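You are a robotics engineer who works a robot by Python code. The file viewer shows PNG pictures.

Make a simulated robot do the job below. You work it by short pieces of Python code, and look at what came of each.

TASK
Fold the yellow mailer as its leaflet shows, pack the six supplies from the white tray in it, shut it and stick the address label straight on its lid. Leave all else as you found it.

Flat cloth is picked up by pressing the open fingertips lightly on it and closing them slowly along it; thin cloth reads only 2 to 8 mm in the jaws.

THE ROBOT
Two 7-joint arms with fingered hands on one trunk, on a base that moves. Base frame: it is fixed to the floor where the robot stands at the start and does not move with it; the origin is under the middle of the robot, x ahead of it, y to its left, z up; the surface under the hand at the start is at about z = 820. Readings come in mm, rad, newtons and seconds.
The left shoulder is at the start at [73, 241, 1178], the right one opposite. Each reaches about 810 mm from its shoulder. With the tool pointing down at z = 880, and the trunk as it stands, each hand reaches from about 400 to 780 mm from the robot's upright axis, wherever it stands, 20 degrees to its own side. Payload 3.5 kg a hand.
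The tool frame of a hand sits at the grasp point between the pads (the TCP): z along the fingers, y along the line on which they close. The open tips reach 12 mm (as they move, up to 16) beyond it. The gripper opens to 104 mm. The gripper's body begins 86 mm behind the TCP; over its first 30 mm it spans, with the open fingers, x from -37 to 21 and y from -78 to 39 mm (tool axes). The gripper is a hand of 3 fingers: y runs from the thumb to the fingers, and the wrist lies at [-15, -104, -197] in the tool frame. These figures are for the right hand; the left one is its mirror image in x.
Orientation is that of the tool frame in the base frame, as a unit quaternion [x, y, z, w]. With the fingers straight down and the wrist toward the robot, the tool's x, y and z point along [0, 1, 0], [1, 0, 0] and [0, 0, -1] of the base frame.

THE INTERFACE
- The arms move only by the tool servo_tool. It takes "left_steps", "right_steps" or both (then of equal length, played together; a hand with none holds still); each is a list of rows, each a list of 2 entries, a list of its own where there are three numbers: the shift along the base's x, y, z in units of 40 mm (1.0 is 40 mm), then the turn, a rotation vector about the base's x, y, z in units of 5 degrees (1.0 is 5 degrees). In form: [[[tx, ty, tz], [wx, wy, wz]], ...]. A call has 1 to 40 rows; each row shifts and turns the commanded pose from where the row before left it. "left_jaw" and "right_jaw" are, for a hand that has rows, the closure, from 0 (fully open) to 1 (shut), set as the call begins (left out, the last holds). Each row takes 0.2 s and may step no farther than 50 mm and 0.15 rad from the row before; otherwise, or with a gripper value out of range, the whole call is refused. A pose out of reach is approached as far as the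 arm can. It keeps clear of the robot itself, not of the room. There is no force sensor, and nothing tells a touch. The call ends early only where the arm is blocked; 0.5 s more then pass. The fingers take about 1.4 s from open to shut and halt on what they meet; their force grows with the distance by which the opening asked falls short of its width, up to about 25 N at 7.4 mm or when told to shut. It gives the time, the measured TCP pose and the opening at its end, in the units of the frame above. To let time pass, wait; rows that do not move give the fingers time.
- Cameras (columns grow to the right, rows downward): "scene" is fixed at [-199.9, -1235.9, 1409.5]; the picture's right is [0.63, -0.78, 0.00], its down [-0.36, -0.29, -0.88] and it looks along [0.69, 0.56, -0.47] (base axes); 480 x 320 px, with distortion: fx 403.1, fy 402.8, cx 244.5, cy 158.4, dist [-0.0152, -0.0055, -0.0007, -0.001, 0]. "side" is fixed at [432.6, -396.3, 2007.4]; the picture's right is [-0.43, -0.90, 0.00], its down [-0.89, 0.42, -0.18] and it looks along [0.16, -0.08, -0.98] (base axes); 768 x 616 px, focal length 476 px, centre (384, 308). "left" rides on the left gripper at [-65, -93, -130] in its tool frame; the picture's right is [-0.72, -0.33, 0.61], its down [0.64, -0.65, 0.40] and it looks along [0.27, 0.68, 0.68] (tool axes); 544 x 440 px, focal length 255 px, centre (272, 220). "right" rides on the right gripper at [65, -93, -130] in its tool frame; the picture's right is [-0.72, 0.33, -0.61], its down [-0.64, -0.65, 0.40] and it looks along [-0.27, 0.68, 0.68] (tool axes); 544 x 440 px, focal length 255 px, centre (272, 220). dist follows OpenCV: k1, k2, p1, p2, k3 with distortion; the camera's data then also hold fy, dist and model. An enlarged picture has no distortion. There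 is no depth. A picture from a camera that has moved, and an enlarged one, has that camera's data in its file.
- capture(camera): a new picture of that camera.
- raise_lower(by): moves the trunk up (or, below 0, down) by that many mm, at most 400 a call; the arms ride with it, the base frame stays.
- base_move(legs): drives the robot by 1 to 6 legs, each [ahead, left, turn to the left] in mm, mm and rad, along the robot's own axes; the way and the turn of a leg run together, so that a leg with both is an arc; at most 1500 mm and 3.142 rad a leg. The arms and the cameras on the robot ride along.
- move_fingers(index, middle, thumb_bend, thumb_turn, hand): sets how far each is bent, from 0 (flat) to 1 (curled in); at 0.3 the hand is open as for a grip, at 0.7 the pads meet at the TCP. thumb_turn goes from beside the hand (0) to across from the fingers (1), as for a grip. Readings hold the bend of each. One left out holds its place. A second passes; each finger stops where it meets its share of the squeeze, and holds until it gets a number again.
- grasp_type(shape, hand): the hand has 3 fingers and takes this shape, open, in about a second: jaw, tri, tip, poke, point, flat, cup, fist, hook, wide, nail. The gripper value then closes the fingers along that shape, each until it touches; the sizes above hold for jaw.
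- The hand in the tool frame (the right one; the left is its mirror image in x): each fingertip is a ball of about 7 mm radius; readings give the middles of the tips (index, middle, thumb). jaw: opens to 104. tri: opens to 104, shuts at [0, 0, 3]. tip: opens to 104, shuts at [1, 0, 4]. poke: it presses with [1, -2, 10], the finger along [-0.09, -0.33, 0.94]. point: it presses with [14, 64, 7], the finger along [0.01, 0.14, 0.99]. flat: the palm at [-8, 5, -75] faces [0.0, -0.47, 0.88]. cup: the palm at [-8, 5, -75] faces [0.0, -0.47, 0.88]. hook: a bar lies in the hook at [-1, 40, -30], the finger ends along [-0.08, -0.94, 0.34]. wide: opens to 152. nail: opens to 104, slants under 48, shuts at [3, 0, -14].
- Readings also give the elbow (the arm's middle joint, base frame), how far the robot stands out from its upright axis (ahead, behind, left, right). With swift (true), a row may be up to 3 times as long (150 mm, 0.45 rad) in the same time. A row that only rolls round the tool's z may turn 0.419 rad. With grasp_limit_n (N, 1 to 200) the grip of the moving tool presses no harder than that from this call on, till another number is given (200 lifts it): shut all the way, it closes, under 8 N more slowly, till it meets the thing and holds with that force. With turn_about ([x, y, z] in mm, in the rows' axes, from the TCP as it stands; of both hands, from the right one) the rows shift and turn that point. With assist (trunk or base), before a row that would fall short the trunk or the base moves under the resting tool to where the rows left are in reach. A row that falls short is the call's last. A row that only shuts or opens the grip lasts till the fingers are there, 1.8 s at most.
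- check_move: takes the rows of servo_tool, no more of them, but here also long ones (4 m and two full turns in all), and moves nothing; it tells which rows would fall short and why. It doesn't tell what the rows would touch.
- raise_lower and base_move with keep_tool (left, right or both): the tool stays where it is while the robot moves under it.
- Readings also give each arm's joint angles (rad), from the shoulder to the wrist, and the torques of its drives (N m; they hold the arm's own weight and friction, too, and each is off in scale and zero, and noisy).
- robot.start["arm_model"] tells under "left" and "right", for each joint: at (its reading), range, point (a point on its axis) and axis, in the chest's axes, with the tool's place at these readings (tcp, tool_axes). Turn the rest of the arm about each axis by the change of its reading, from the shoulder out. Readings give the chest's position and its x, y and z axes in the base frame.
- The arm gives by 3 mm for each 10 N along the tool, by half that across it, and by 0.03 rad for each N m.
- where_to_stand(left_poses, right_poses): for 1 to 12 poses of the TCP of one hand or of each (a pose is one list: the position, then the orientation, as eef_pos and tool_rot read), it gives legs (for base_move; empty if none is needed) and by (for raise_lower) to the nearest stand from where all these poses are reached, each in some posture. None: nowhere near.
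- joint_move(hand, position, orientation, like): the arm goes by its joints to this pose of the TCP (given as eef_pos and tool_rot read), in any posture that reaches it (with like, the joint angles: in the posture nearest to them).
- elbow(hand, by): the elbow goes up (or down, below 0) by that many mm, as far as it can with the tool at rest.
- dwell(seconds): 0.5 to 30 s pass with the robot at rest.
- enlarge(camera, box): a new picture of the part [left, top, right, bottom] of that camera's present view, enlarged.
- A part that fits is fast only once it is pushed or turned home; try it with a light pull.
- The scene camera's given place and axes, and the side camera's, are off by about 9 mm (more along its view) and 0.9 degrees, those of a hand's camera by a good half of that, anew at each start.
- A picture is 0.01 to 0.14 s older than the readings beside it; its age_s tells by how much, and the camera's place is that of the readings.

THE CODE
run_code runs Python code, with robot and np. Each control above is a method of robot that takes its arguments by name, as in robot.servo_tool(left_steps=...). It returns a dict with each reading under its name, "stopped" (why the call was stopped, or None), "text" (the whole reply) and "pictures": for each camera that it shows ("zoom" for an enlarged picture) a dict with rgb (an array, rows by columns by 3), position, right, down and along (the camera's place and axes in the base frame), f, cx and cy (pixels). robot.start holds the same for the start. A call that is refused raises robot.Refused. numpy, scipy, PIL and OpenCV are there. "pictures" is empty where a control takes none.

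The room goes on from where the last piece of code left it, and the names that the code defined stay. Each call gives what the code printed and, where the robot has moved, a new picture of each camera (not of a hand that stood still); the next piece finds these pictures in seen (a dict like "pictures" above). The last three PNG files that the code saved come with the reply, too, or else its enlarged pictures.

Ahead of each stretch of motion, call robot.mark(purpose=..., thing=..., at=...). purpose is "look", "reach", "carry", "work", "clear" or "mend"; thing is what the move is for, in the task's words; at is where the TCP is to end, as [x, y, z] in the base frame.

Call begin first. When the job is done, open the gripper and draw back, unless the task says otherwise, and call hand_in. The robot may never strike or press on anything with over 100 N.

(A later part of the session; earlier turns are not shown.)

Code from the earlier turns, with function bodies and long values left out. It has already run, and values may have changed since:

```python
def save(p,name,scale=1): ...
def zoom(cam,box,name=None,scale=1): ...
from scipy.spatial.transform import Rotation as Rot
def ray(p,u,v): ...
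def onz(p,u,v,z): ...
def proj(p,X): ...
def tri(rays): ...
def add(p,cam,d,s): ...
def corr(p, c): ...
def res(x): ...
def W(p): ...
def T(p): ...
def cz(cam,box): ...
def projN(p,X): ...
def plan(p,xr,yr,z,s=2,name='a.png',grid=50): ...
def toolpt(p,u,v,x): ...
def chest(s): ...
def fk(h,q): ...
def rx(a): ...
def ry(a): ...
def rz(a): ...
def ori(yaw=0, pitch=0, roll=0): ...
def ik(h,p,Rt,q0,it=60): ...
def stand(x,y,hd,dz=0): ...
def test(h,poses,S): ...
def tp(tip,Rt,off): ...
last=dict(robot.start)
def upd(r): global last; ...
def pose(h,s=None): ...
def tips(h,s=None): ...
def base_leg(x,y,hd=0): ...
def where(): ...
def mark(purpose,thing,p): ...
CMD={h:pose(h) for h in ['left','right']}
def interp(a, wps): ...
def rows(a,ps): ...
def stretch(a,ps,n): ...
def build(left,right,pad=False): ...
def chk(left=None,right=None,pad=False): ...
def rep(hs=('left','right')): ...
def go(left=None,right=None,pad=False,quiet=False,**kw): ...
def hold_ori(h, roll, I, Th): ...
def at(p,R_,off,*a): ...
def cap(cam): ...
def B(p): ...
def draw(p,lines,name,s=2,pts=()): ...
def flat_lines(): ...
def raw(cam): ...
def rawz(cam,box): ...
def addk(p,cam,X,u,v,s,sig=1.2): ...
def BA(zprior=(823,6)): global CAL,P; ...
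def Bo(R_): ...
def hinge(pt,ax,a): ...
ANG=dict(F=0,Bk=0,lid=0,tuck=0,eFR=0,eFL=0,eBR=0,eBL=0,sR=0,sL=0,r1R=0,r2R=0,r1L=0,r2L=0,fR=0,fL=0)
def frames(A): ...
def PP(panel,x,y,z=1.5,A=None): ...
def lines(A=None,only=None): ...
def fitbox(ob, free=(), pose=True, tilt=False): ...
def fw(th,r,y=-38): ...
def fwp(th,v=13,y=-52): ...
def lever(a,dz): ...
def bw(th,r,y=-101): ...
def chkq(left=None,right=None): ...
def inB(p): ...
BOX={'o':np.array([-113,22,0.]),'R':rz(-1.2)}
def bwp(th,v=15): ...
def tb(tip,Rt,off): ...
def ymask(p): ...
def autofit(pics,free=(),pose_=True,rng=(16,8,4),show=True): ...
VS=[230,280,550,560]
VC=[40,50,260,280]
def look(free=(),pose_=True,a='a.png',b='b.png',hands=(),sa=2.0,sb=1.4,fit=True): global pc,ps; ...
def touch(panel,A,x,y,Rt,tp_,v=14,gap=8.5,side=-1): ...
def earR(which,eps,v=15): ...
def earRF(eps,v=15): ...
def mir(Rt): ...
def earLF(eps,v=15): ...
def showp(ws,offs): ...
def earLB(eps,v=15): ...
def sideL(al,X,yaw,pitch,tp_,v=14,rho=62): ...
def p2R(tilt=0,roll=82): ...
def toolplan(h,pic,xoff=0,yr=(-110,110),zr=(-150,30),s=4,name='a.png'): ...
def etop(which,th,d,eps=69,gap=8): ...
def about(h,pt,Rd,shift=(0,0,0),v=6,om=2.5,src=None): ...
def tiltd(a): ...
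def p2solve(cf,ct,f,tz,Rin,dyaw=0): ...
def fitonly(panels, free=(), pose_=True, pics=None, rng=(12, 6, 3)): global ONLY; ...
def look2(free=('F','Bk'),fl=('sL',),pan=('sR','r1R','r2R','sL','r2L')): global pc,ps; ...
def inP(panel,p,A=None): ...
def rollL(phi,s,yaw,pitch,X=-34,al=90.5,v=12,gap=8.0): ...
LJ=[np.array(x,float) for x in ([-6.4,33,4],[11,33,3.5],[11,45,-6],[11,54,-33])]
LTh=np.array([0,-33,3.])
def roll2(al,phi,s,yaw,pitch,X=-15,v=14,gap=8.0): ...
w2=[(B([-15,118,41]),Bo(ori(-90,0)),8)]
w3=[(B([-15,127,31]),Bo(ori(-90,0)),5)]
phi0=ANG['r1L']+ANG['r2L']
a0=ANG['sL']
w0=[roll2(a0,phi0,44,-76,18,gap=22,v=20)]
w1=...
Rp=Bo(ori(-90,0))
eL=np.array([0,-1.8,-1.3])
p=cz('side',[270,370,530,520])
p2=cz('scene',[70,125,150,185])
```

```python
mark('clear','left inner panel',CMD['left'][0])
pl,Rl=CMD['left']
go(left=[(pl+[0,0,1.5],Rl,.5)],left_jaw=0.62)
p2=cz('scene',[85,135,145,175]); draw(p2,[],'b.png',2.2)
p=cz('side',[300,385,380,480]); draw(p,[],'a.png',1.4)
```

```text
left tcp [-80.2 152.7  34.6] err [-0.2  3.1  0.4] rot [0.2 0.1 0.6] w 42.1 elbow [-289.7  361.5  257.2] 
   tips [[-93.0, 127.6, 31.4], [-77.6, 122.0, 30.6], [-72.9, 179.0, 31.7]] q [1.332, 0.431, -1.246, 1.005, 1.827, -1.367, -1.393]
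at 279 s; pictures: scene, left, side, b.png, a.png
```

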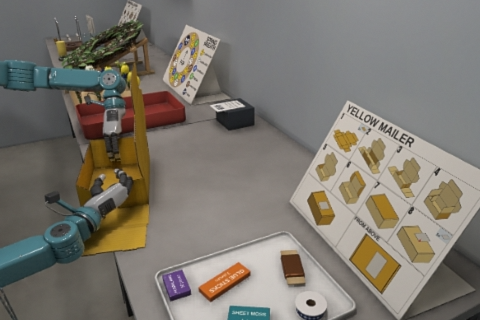

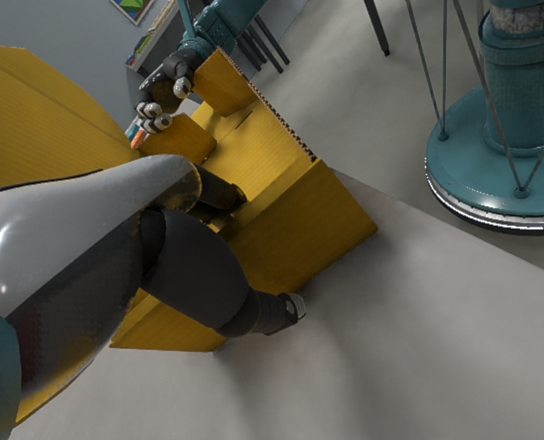

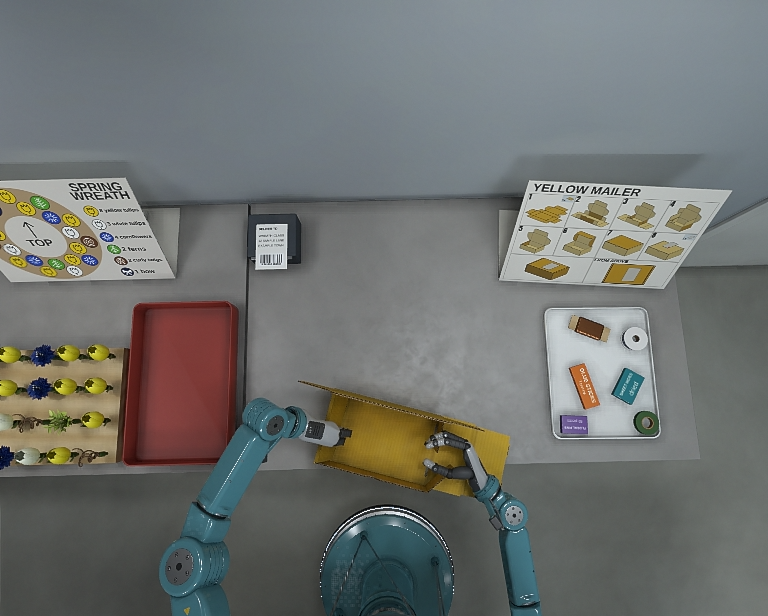

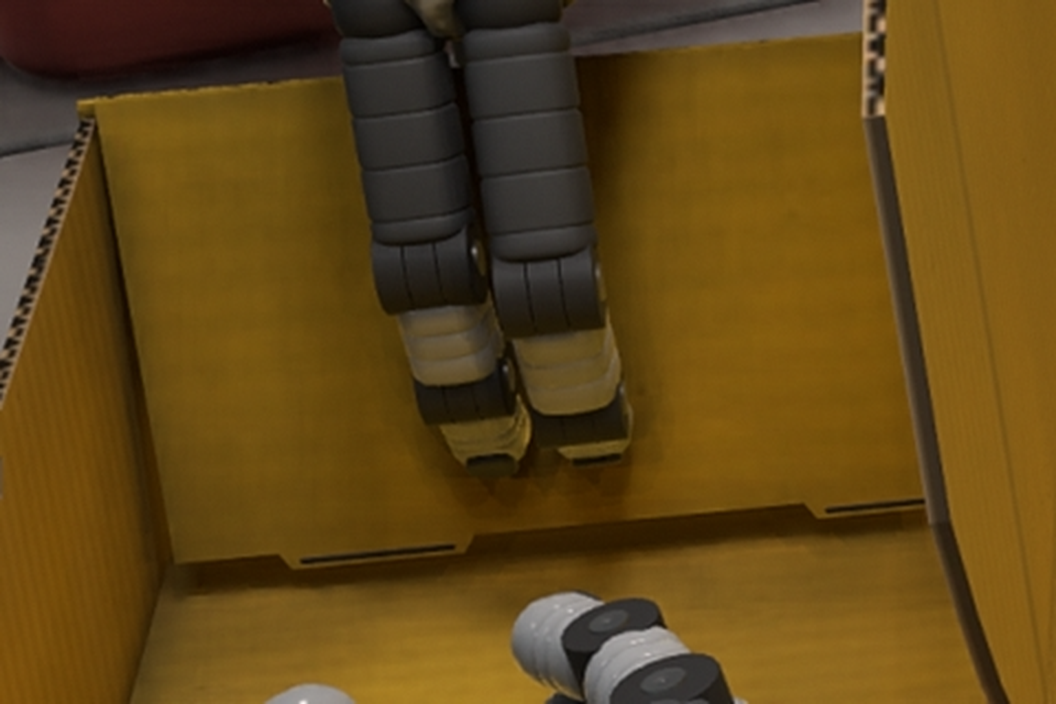

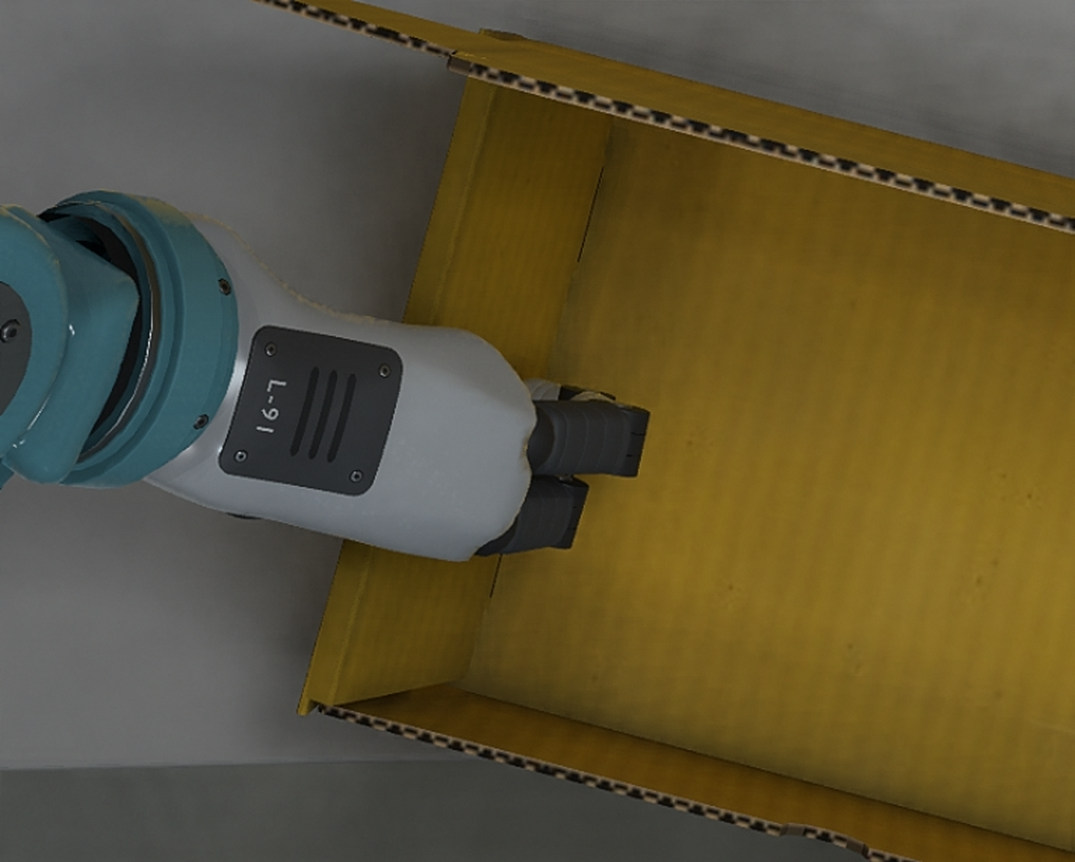

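```python
mark('work','left inner panel',B([-16,127,19]))
eL=np.array([0,-3,-0.5])
go(left=[(B([-16,126,19])+eL,Rp,6)],quiet=True)
go(left=[(B([-16,127,20])+eL,Rp,.25)],left_jaw=1.0)
print(last['left_bend'],last['left_fingertips'],[inB(t).round(0) for t in tips('left')])
p2=cz('scene',[88,150,128,177]); draw(p2,[],'b.png',2.2)
p=cz('side',[300,385,380,480]); draw(p,[],'a.png',1.4)
```

```text
left tcp [-79.4 154.9  17.8] err [ 1.2  7.3 -1.7] rot [0.3 0.  0.7] w 16.5 elbow [-295.3  357.9  252.9] 
   tips [[-88.6, 142.4, 15.7], [-73.0, 135.6, 16.4], [-79.6, 158.3, 16.5]] q [1.309, 0.417, -1.244, 0.97, 1.813, -1.354, -1.422]
[0.65, 0.64, 0.73, 1.0] [[-5.8, 14.4, 2.0], [11.0, 17.0, 1.3], [-1.1, -3.3, 1.3]] [array([-22., 117.,  16.]), array([ -5., 115.,  16.]), array([-17., 135.,  17.])]
at 284 s; pictures: scene, left, side, b.png, a.png
```

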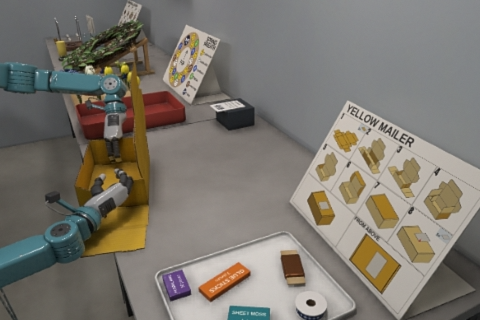

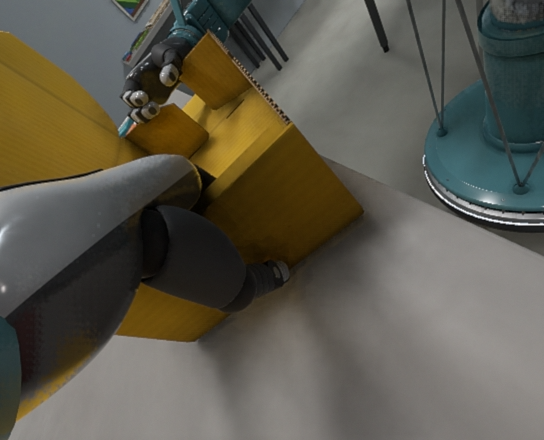

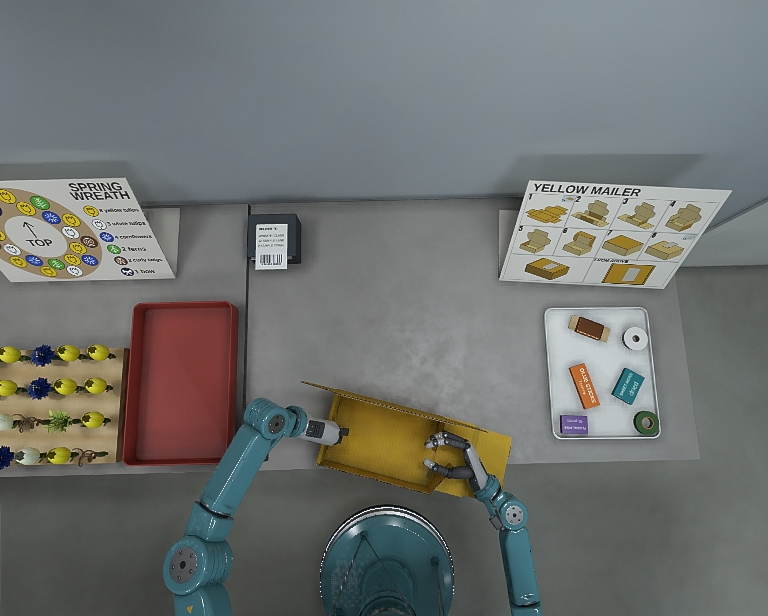

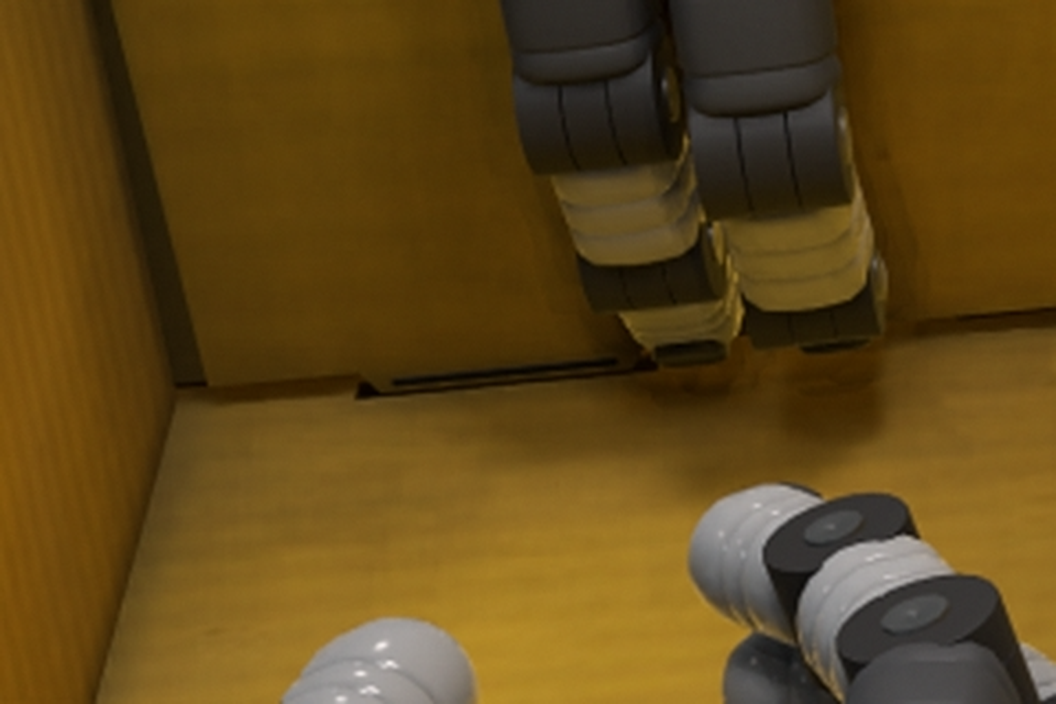

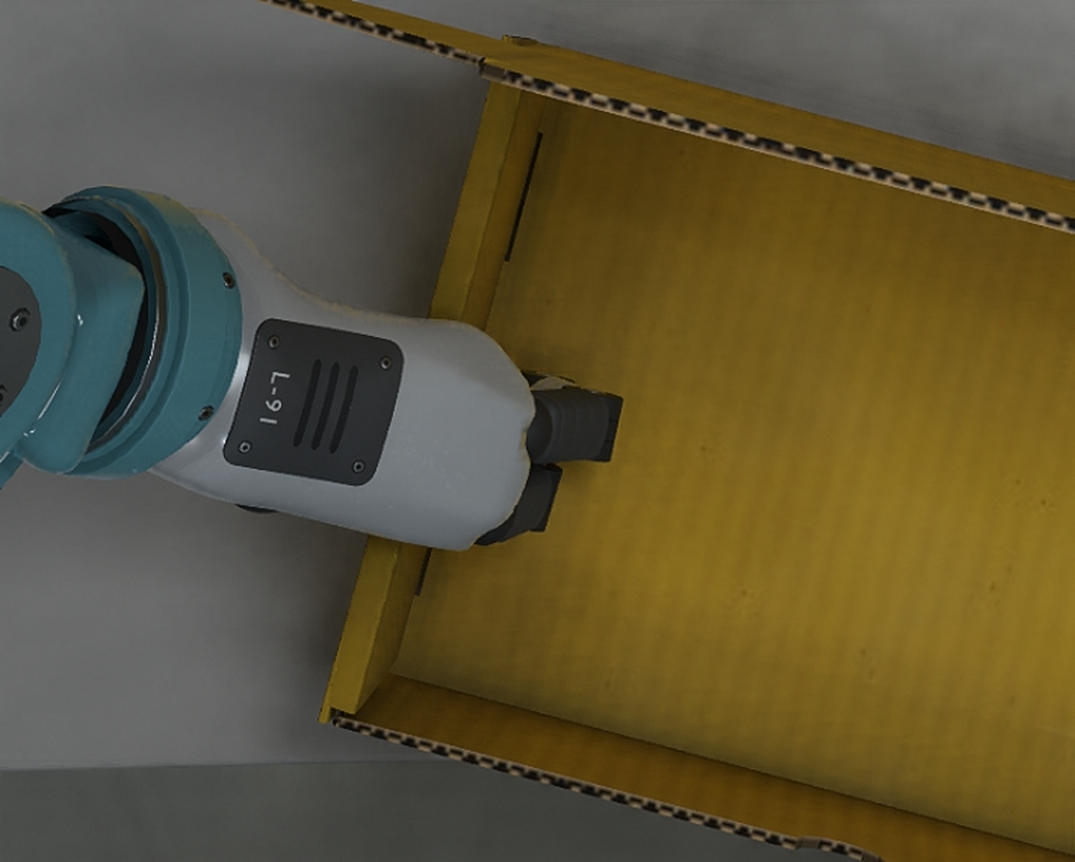

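```python
print(last['left_joint torques'],last['right_joint torques'])
ps=cz('side',VS);pc=cz('scene',VC)
ANG.update(Bk=90.5)
fitonly(('sR','r1R','r2R','F'))
p=cz('left',[230,90,330,190]); draw(p,[],'a.png',1.6)
p2=cz('scene',[85,132,125,172]); draw(p2,lines(only=('r2L','r1L','sL','F','base')),'b.png',2.4)
p3=cz('right',[120,260,280,420]); draw(p3,[],'c.png',1.8)
```

```text
[10.12, -4.76, 3.59, 2.98, 2.57, 0.24, 0.15] [-0.25, 3.29, -1.15, -0.36, -1.38, -0.15, -0.13]
auto {'x': -101.6, 'y': 20.3, 'yaw': -15.3} n 126 med 0.97
at 284 s; pictures: a.png, b.png, c.png
```

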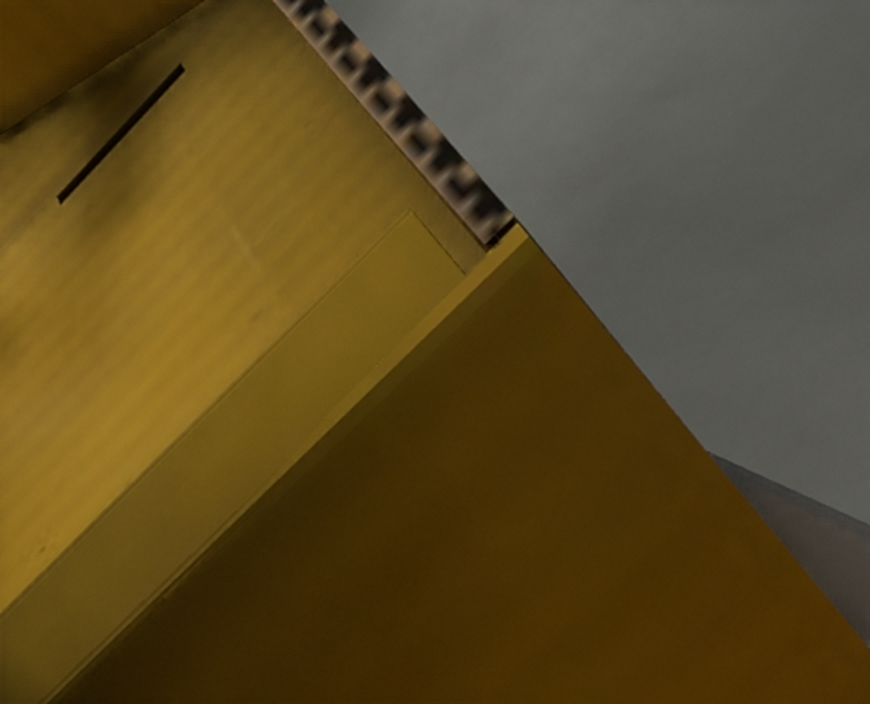

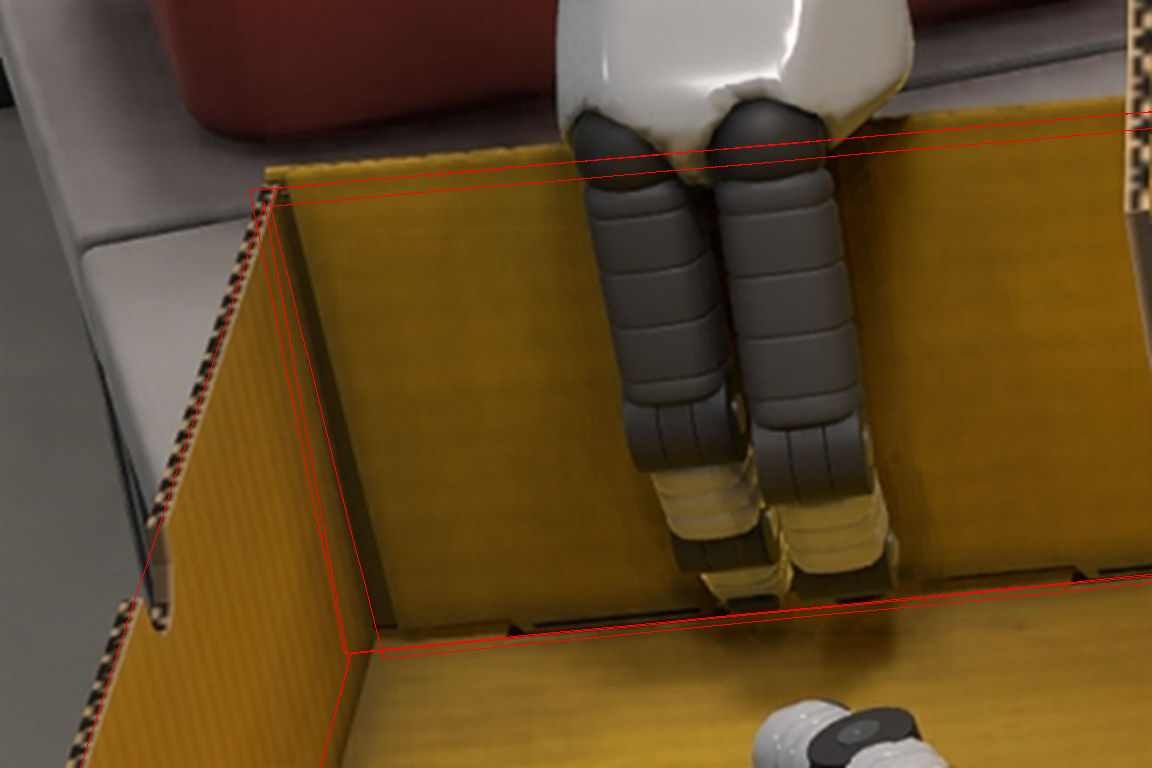

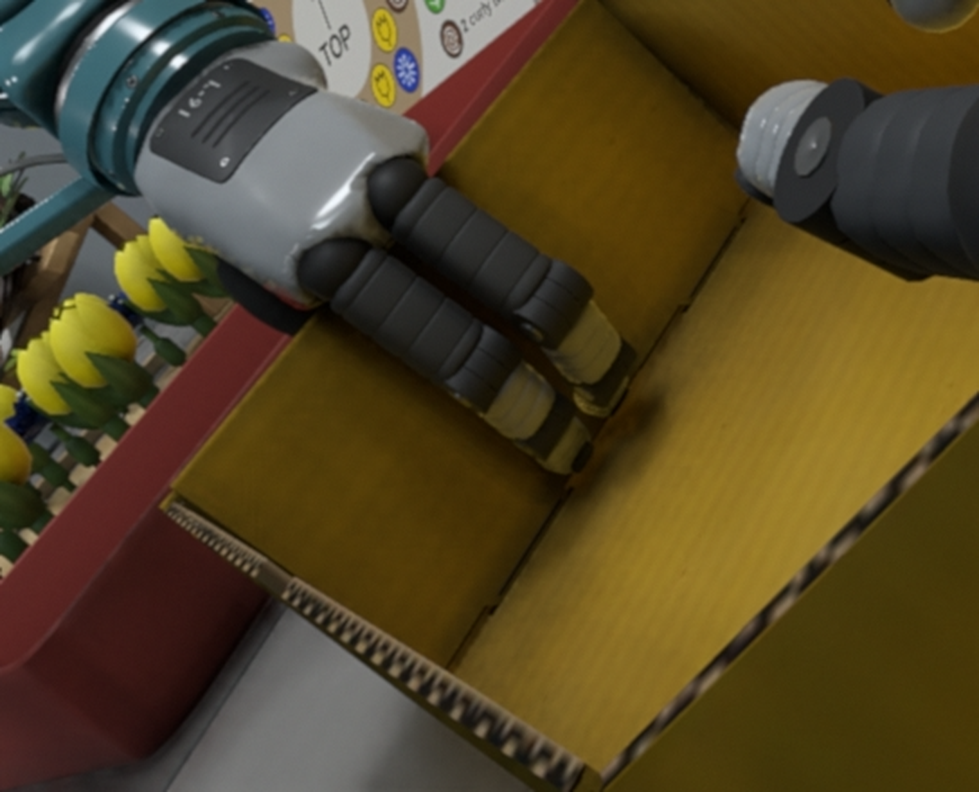

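```python
pl,Rl=CMD['left']
w=about('left',np.zeros(3),Rot.from_rotvec(BOX['R'][:,0]*np.radians(4)).as_matrix(),shift=[0,1.5,-6],v=1.5,om=1)
print(inB(w[0]+w[1]@[0,10,0])-inB(w[0]+w[1]@[0,-10,0]))
go(left=[w,(w[0],w[1])]); rep(['right'])
print(last['left_joint torques'],last['left_bend'],last['left_fingertips'],[inB(t).round(0) for t in tips('left')])
p2=cz('scene',[88,150,128,177]); draw(p2,[],'b.png',2.2)
```

```text
[  0.  -20.   -1.4]
left tcp [-79.6 154.1  16.6] err [0.9 5.1 3.1] rot [0.  0.1 0.4] w 15.4 elbow [-288.6  355.9  255.2] 
   tips [[-88.4, 140.2, 13.4], [-73.5, 135.8, 14.5], [-79.4, 157.3, 16.1]] q [1.323, 0.408, -1.274, 0.995, 1.765, -1.346, -1.379]
right tcp [-129.7  -81.2   89.7] err [0.7 0.6 5.3] rot [-1.1 -0.6  0.6] w 22.9 elbow [-535.3 -289.    65.7] 
   tips [[-111.3, -79.3, 98.7], [-109.8, -80.1, 82.6], [-147.5, -75.7, 88.4]] q [0.11, 0.239, -0.091, 1.705, 1.871, -0.644, -0.084]
[8.81, -3.75, 2.69, 2.56, 1.25, 0.26, 0.12] [0.65, 0.65, 0.72, 1.0] [[-4.9, 15.8, 2.1], [10.7, 16.2, 1.0], [-0.6, -3.2, 0.7]] [array([-19., 119.,  13.]), array([ -3., 119.,  14.]), array([-15., 138.,  16.])]
at 285 s; pictures: scene, left, side, b.png
```

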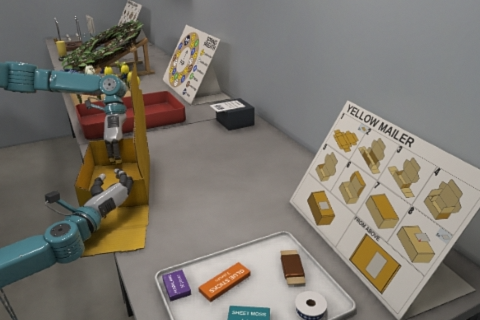

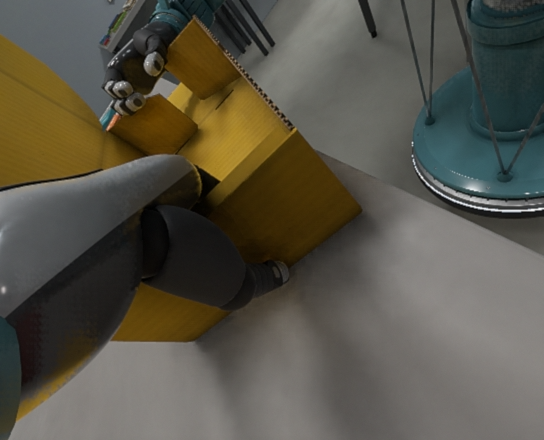

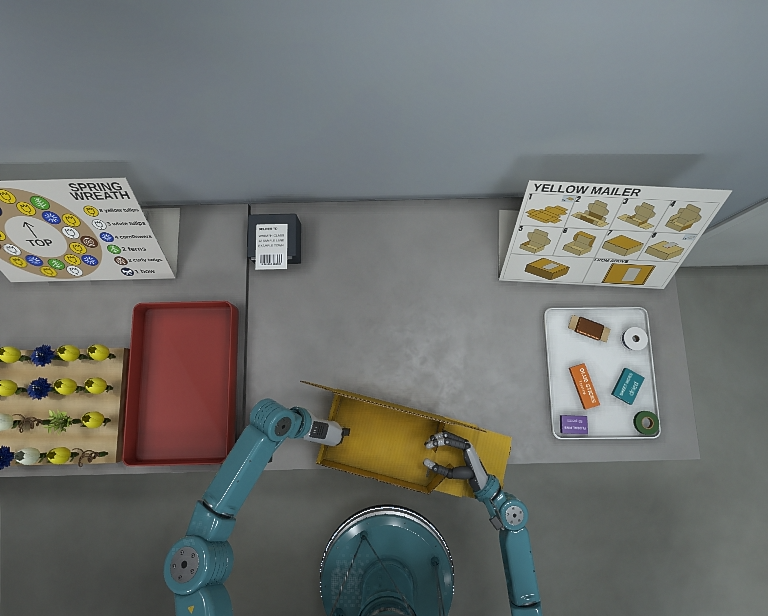

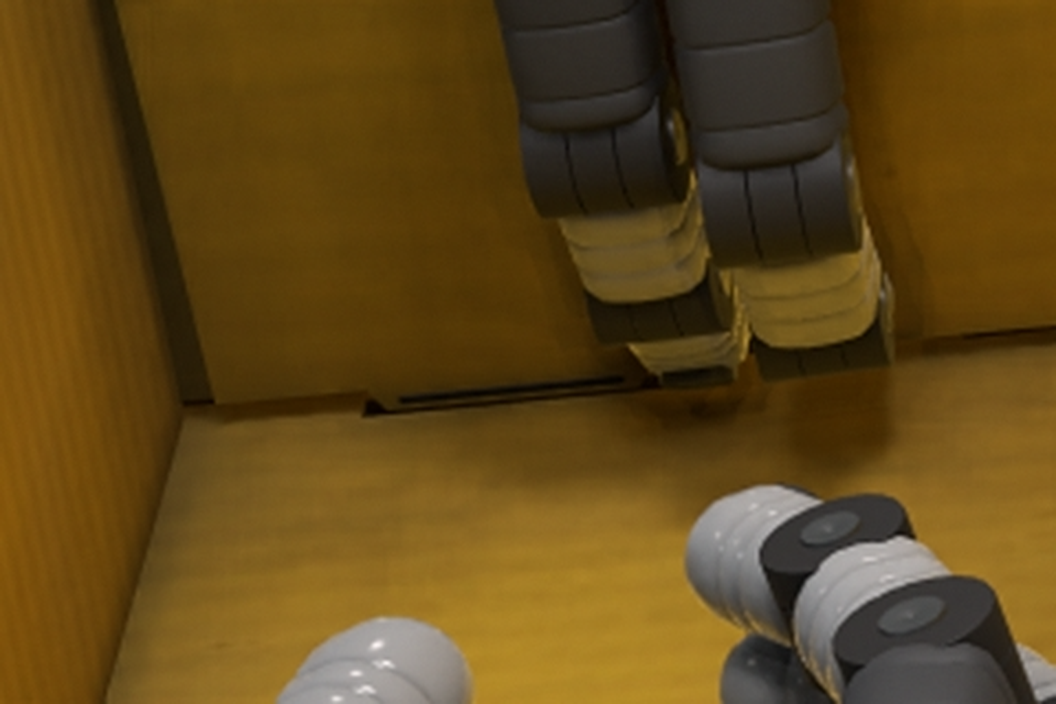

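```python
pl,Rl=CMD['left']
go(left=[(pl+[0,0,5],Rl,1.3)],left_jaw=0.66)
print(last['left_joint torques'],last['left_bend'],last['left_fingertips'],[inB(t).round(0) for t in tips('left')])
p2=cz('scene',[88,150,128,177]); draw(p2,[],'b.png',2.2)
p=cz('side',[300,385,380,480]); draw(p,[],'a.png',1.4)
```

```text
left tcp [-79.5 151.8  17.5] err [ 1.   2.8 -1. ] rot [0.  0.2 0.2] w 43.2 elbow [-290.   356.9  253.5] 
   tips [[-93.1, 124.1, 11.3], [-77.7, 118.5, 11.9], [-72.5, 176.1, 16.2]] q [1.325, 0.412, -1.272, 1.005, 1.765, -1.349, -1.372]
[10.63, 0.93, 3.2, 1.43, 0.43, 0.02, 0.12] [0.52, 0.51, 0.54, 1.0] [[-5.9, 30.7, 4.1], [10.4, 32.0, 3.4], [0.4, -25.1, 3.0]] [array([-19., 102.,  11.]), array([ -3., 101.,  12.]), array([-13., 158.,  16.])]
at 289 s; pictures: scene, left, side, b.png, a.png
```

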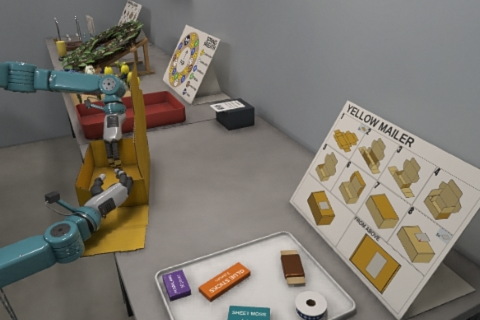

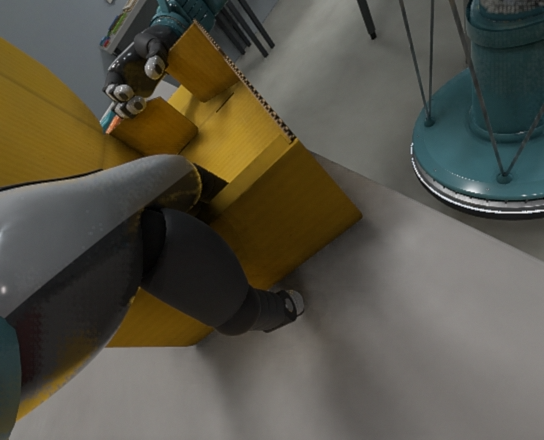

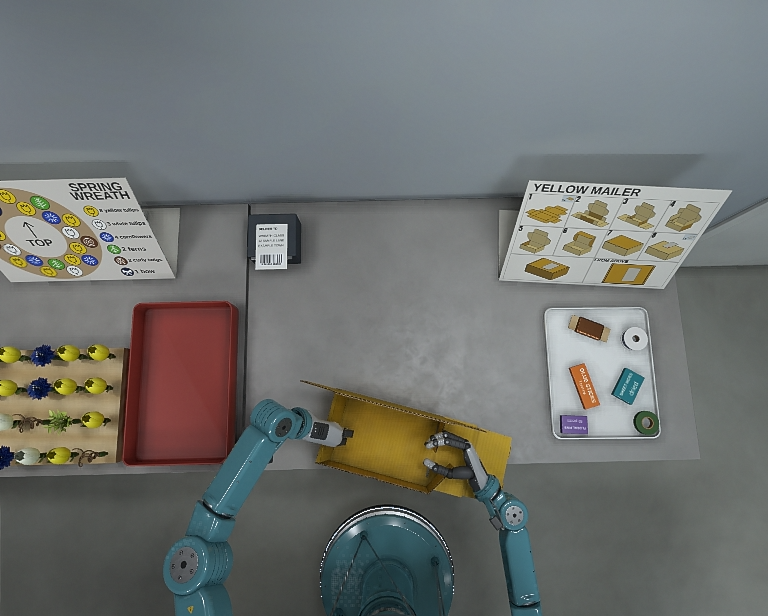

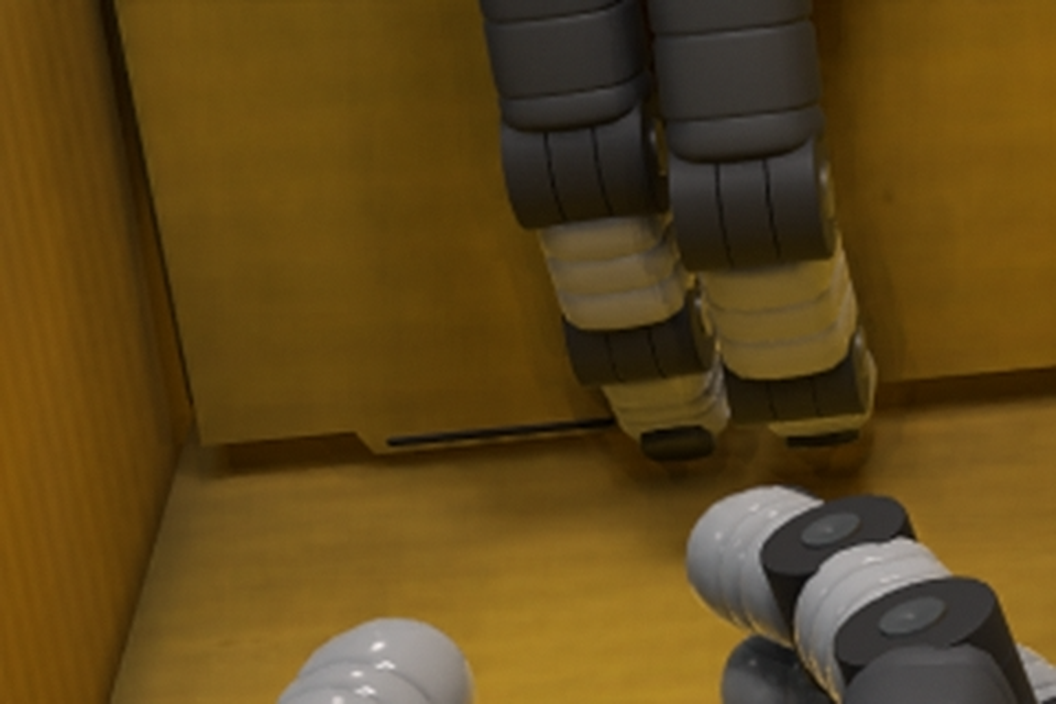

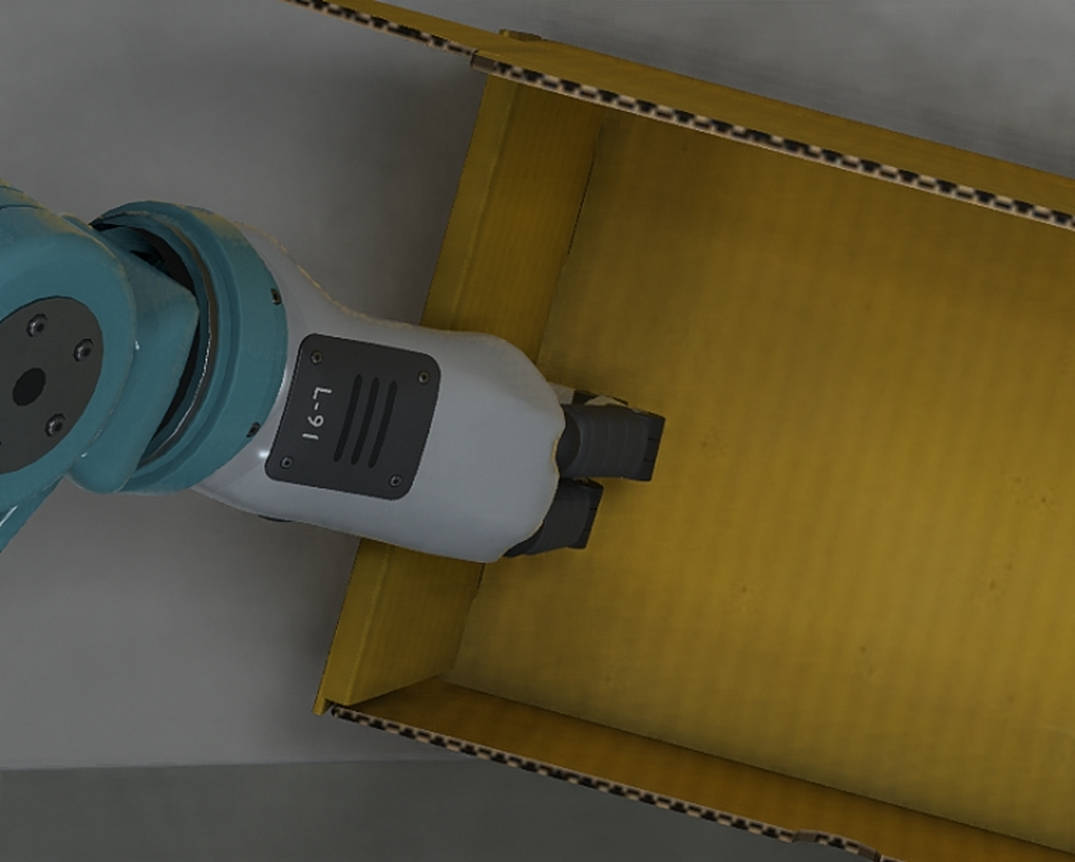

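```python
ps=cz('side',VS);pc=cz('scene',VC)
fitonly(('sR','r1R','r2R','F'))
Rp=Bo(ori(-90,-2)); eL=np.array([-1,-2.8,0])
go(left=[(B([-14,128,29])+eL,Rp,6)],quiet=True)
go(left=[(B([-14,128,23])+eL,Rp,.6)],left_jaw=1.0,grasp_limit_n=6)
upd(robot.dwell(seconds=0.6))
print(last['left_joint torques'],last['left_width'],last['left_bend'],last['left_fingertips'],[inB(t).round(0) for t in tips('left')])
p2=cz('scene',[88,150,128,177]); draw(p2,[],'b.png',2.2)
p=cz('left',[230,90,330,190]); draw(p,[],'a.png',1.6)
p3=cz('scene',[86,133,110,149]); draw(p3,[],'c.png',2.2)
```

```text
auto {'x': -99.9, 'y': 20.4, 'yaw': -16.0} n 127 med 0.8
left tcp [-79.4 150.3  24.8] err [-0.3  5.8  1.8] rot [0.4 0.4 0.4] w 24.8 elbow [-289.9  354.2  260.2] 
   tips [[-91.8, 129.6, 20.7], [-76.0, 123.3, 20.6], [-76.4, 159.1, 23.3]] q [1.34, 0.401, -1.283, 0.974, 1.813, -1.358, -1.401]
[9.7, -1.85, 2.93, 2.11, 1.21, 0.11, 0.08] 24.5 [0.57, 0.57, 0.68, 1.0] [[-6.4, 23.5, 3.2], [10.6, 25.3, 3.1], [0.5, -9.2, 1.9]] [array([-22., 107.,  21.]), array([ -5., 105.,  21.]), array([-16., 140.,  23.])]
at 295 s; pictures: scene, left, side, b.png, a.png, c.png
```

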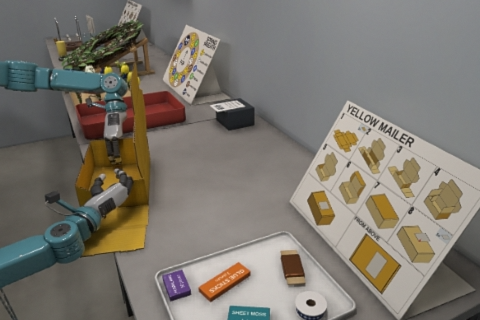

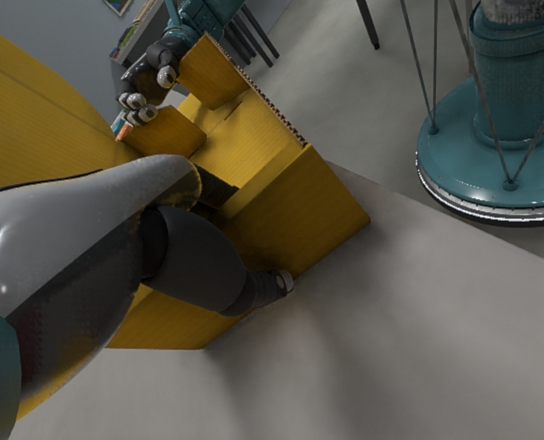

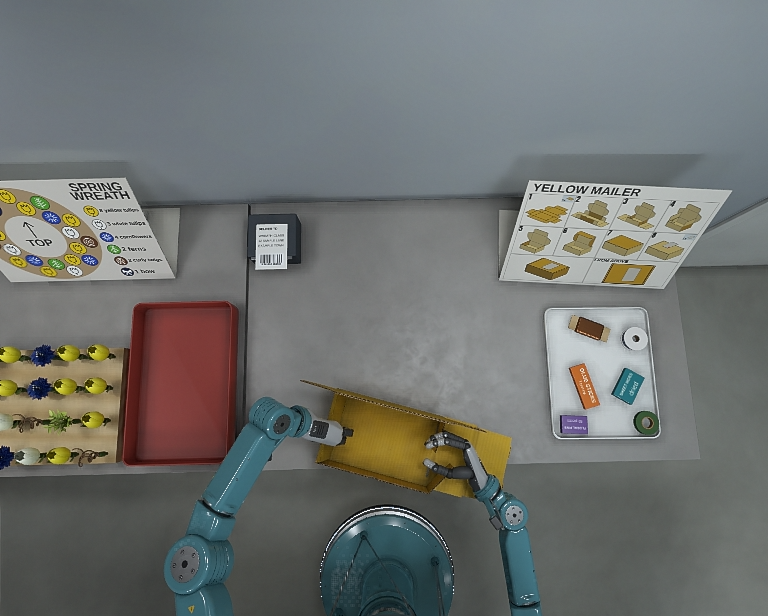

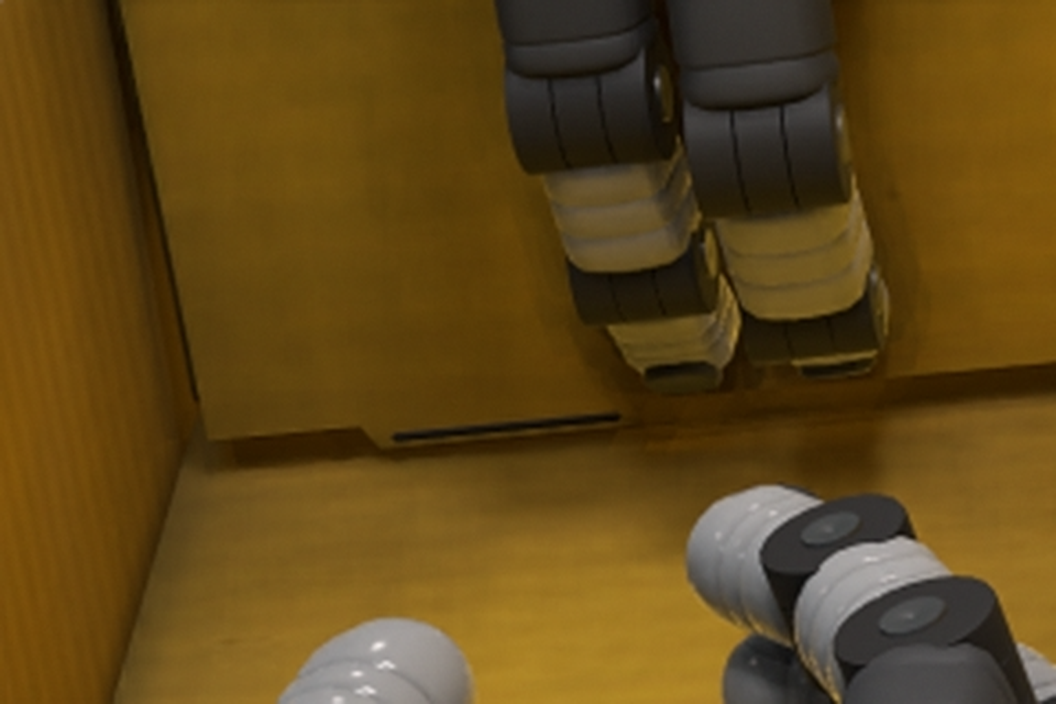

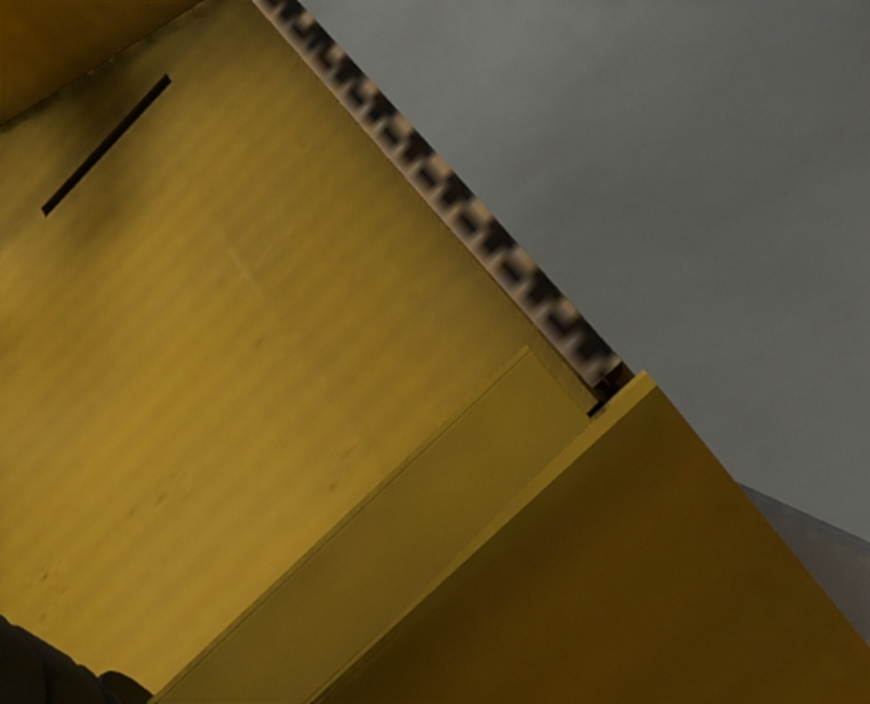

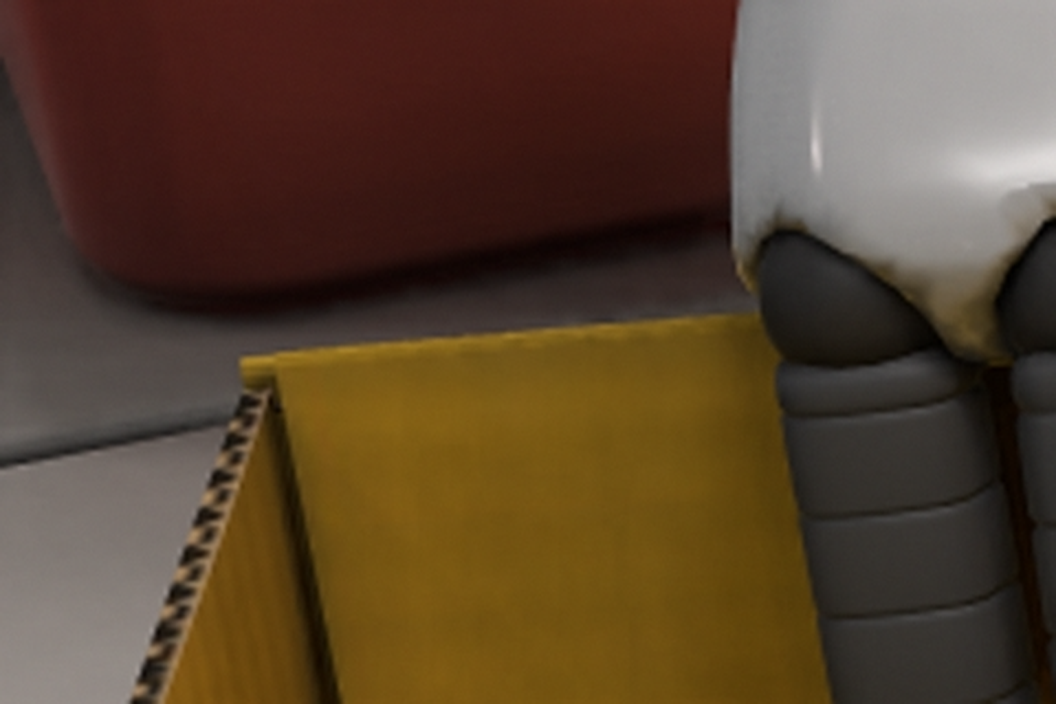

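```python
Xb=BOX['R'][:,0]; Yb=BOX['R'][:,1]
def rotv(ax,a): return Rot.from_rotvec(np.array(ax)*np.radians(a)).as_matrix()
w=about('left',np.zeros(3),rotv(-Yb,18),shift=Yb*3+[0,0,1.5],v=5,om=4); print(inB(w[0]+w[1]@[-21,5,-76]))
if chk(left=[w]):
    go(left=[w,w,w,w],left_jaw=1.0,grasp_limit_n=200)
    print(last['left_joint torques'],last['left_width'],last['left_bend'])
    w=about('left',np.zeros(3),rotv(-Yb,5),shift=[0,0,-5],v=1.5,om=1.3)
    go(left=[w,w])
    print(last['left_joint torques'],last['left_width'],last['left_bend'],last['left_fingertips'],[inB(t).round(0) for t in tips('left')])
    p2=cz('scene',[88,150,128,177]); draw(p2,[],'b.png',2.2)
    p=cz('right',[120,260,280,420]); draw(p,[],'a.png',1.8)
    p3=cz('scene',[82,125,130,157]); draw(p3,[],'c.png',2.2)
```

```text
[-57.6 120.4  90.1]
5 rows: every row is in reach
left tcp [-77.3 153.4  25.1] err [0.9 5.9 0.6] rot [0.2 0.3 0.3] w 14.9 elbow [-324.7  418.   241.5] 
   tips [[-86.8, 138.8, 20.6], [-71.3, 133.4, 26.9], [-76.5, 154.4, 24.6]] q [1.222, 0.627, -1.232, 1.386, 1.682, -1.054, -1.393]
[9.67, -1.02, 3.52, 2.48, 1.22, 0.31, 0.19] 14.9 [0.64, 0.63, 0.73, 1.0]
left tcp [-77.  151.9  22.5] err [1.3 4.5 3. ] rot [-0.3  0.2  0.6] w 14.9 elbow [-335.9  425.1  235.1] 
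   tips [[-86.0, 137.2, 17.7], [-71.8, 132.2, 24.2], [-75.8, 153.9, 22.0]] q [1.178, 0.672, -1.218, 1.466, 1.639, -0.96, -1.403]
[6.68, -0.66, 2.69, 2.47, 0.54, 0.26, 0.0] 14.9 [0.64, 0.63, 0.73, 1.0] [[-6.3, 16.6, 2.1], [10.0, 17.7, 1.9], [0.4, -2.3, 0.8]] [array([-19., 116.,  18.]), array([ -4., 115.,  24.]), array([-14., 135.,  22.])]
at 298 s; pictures: scene, left, side, b.png, a.png, c.png
```

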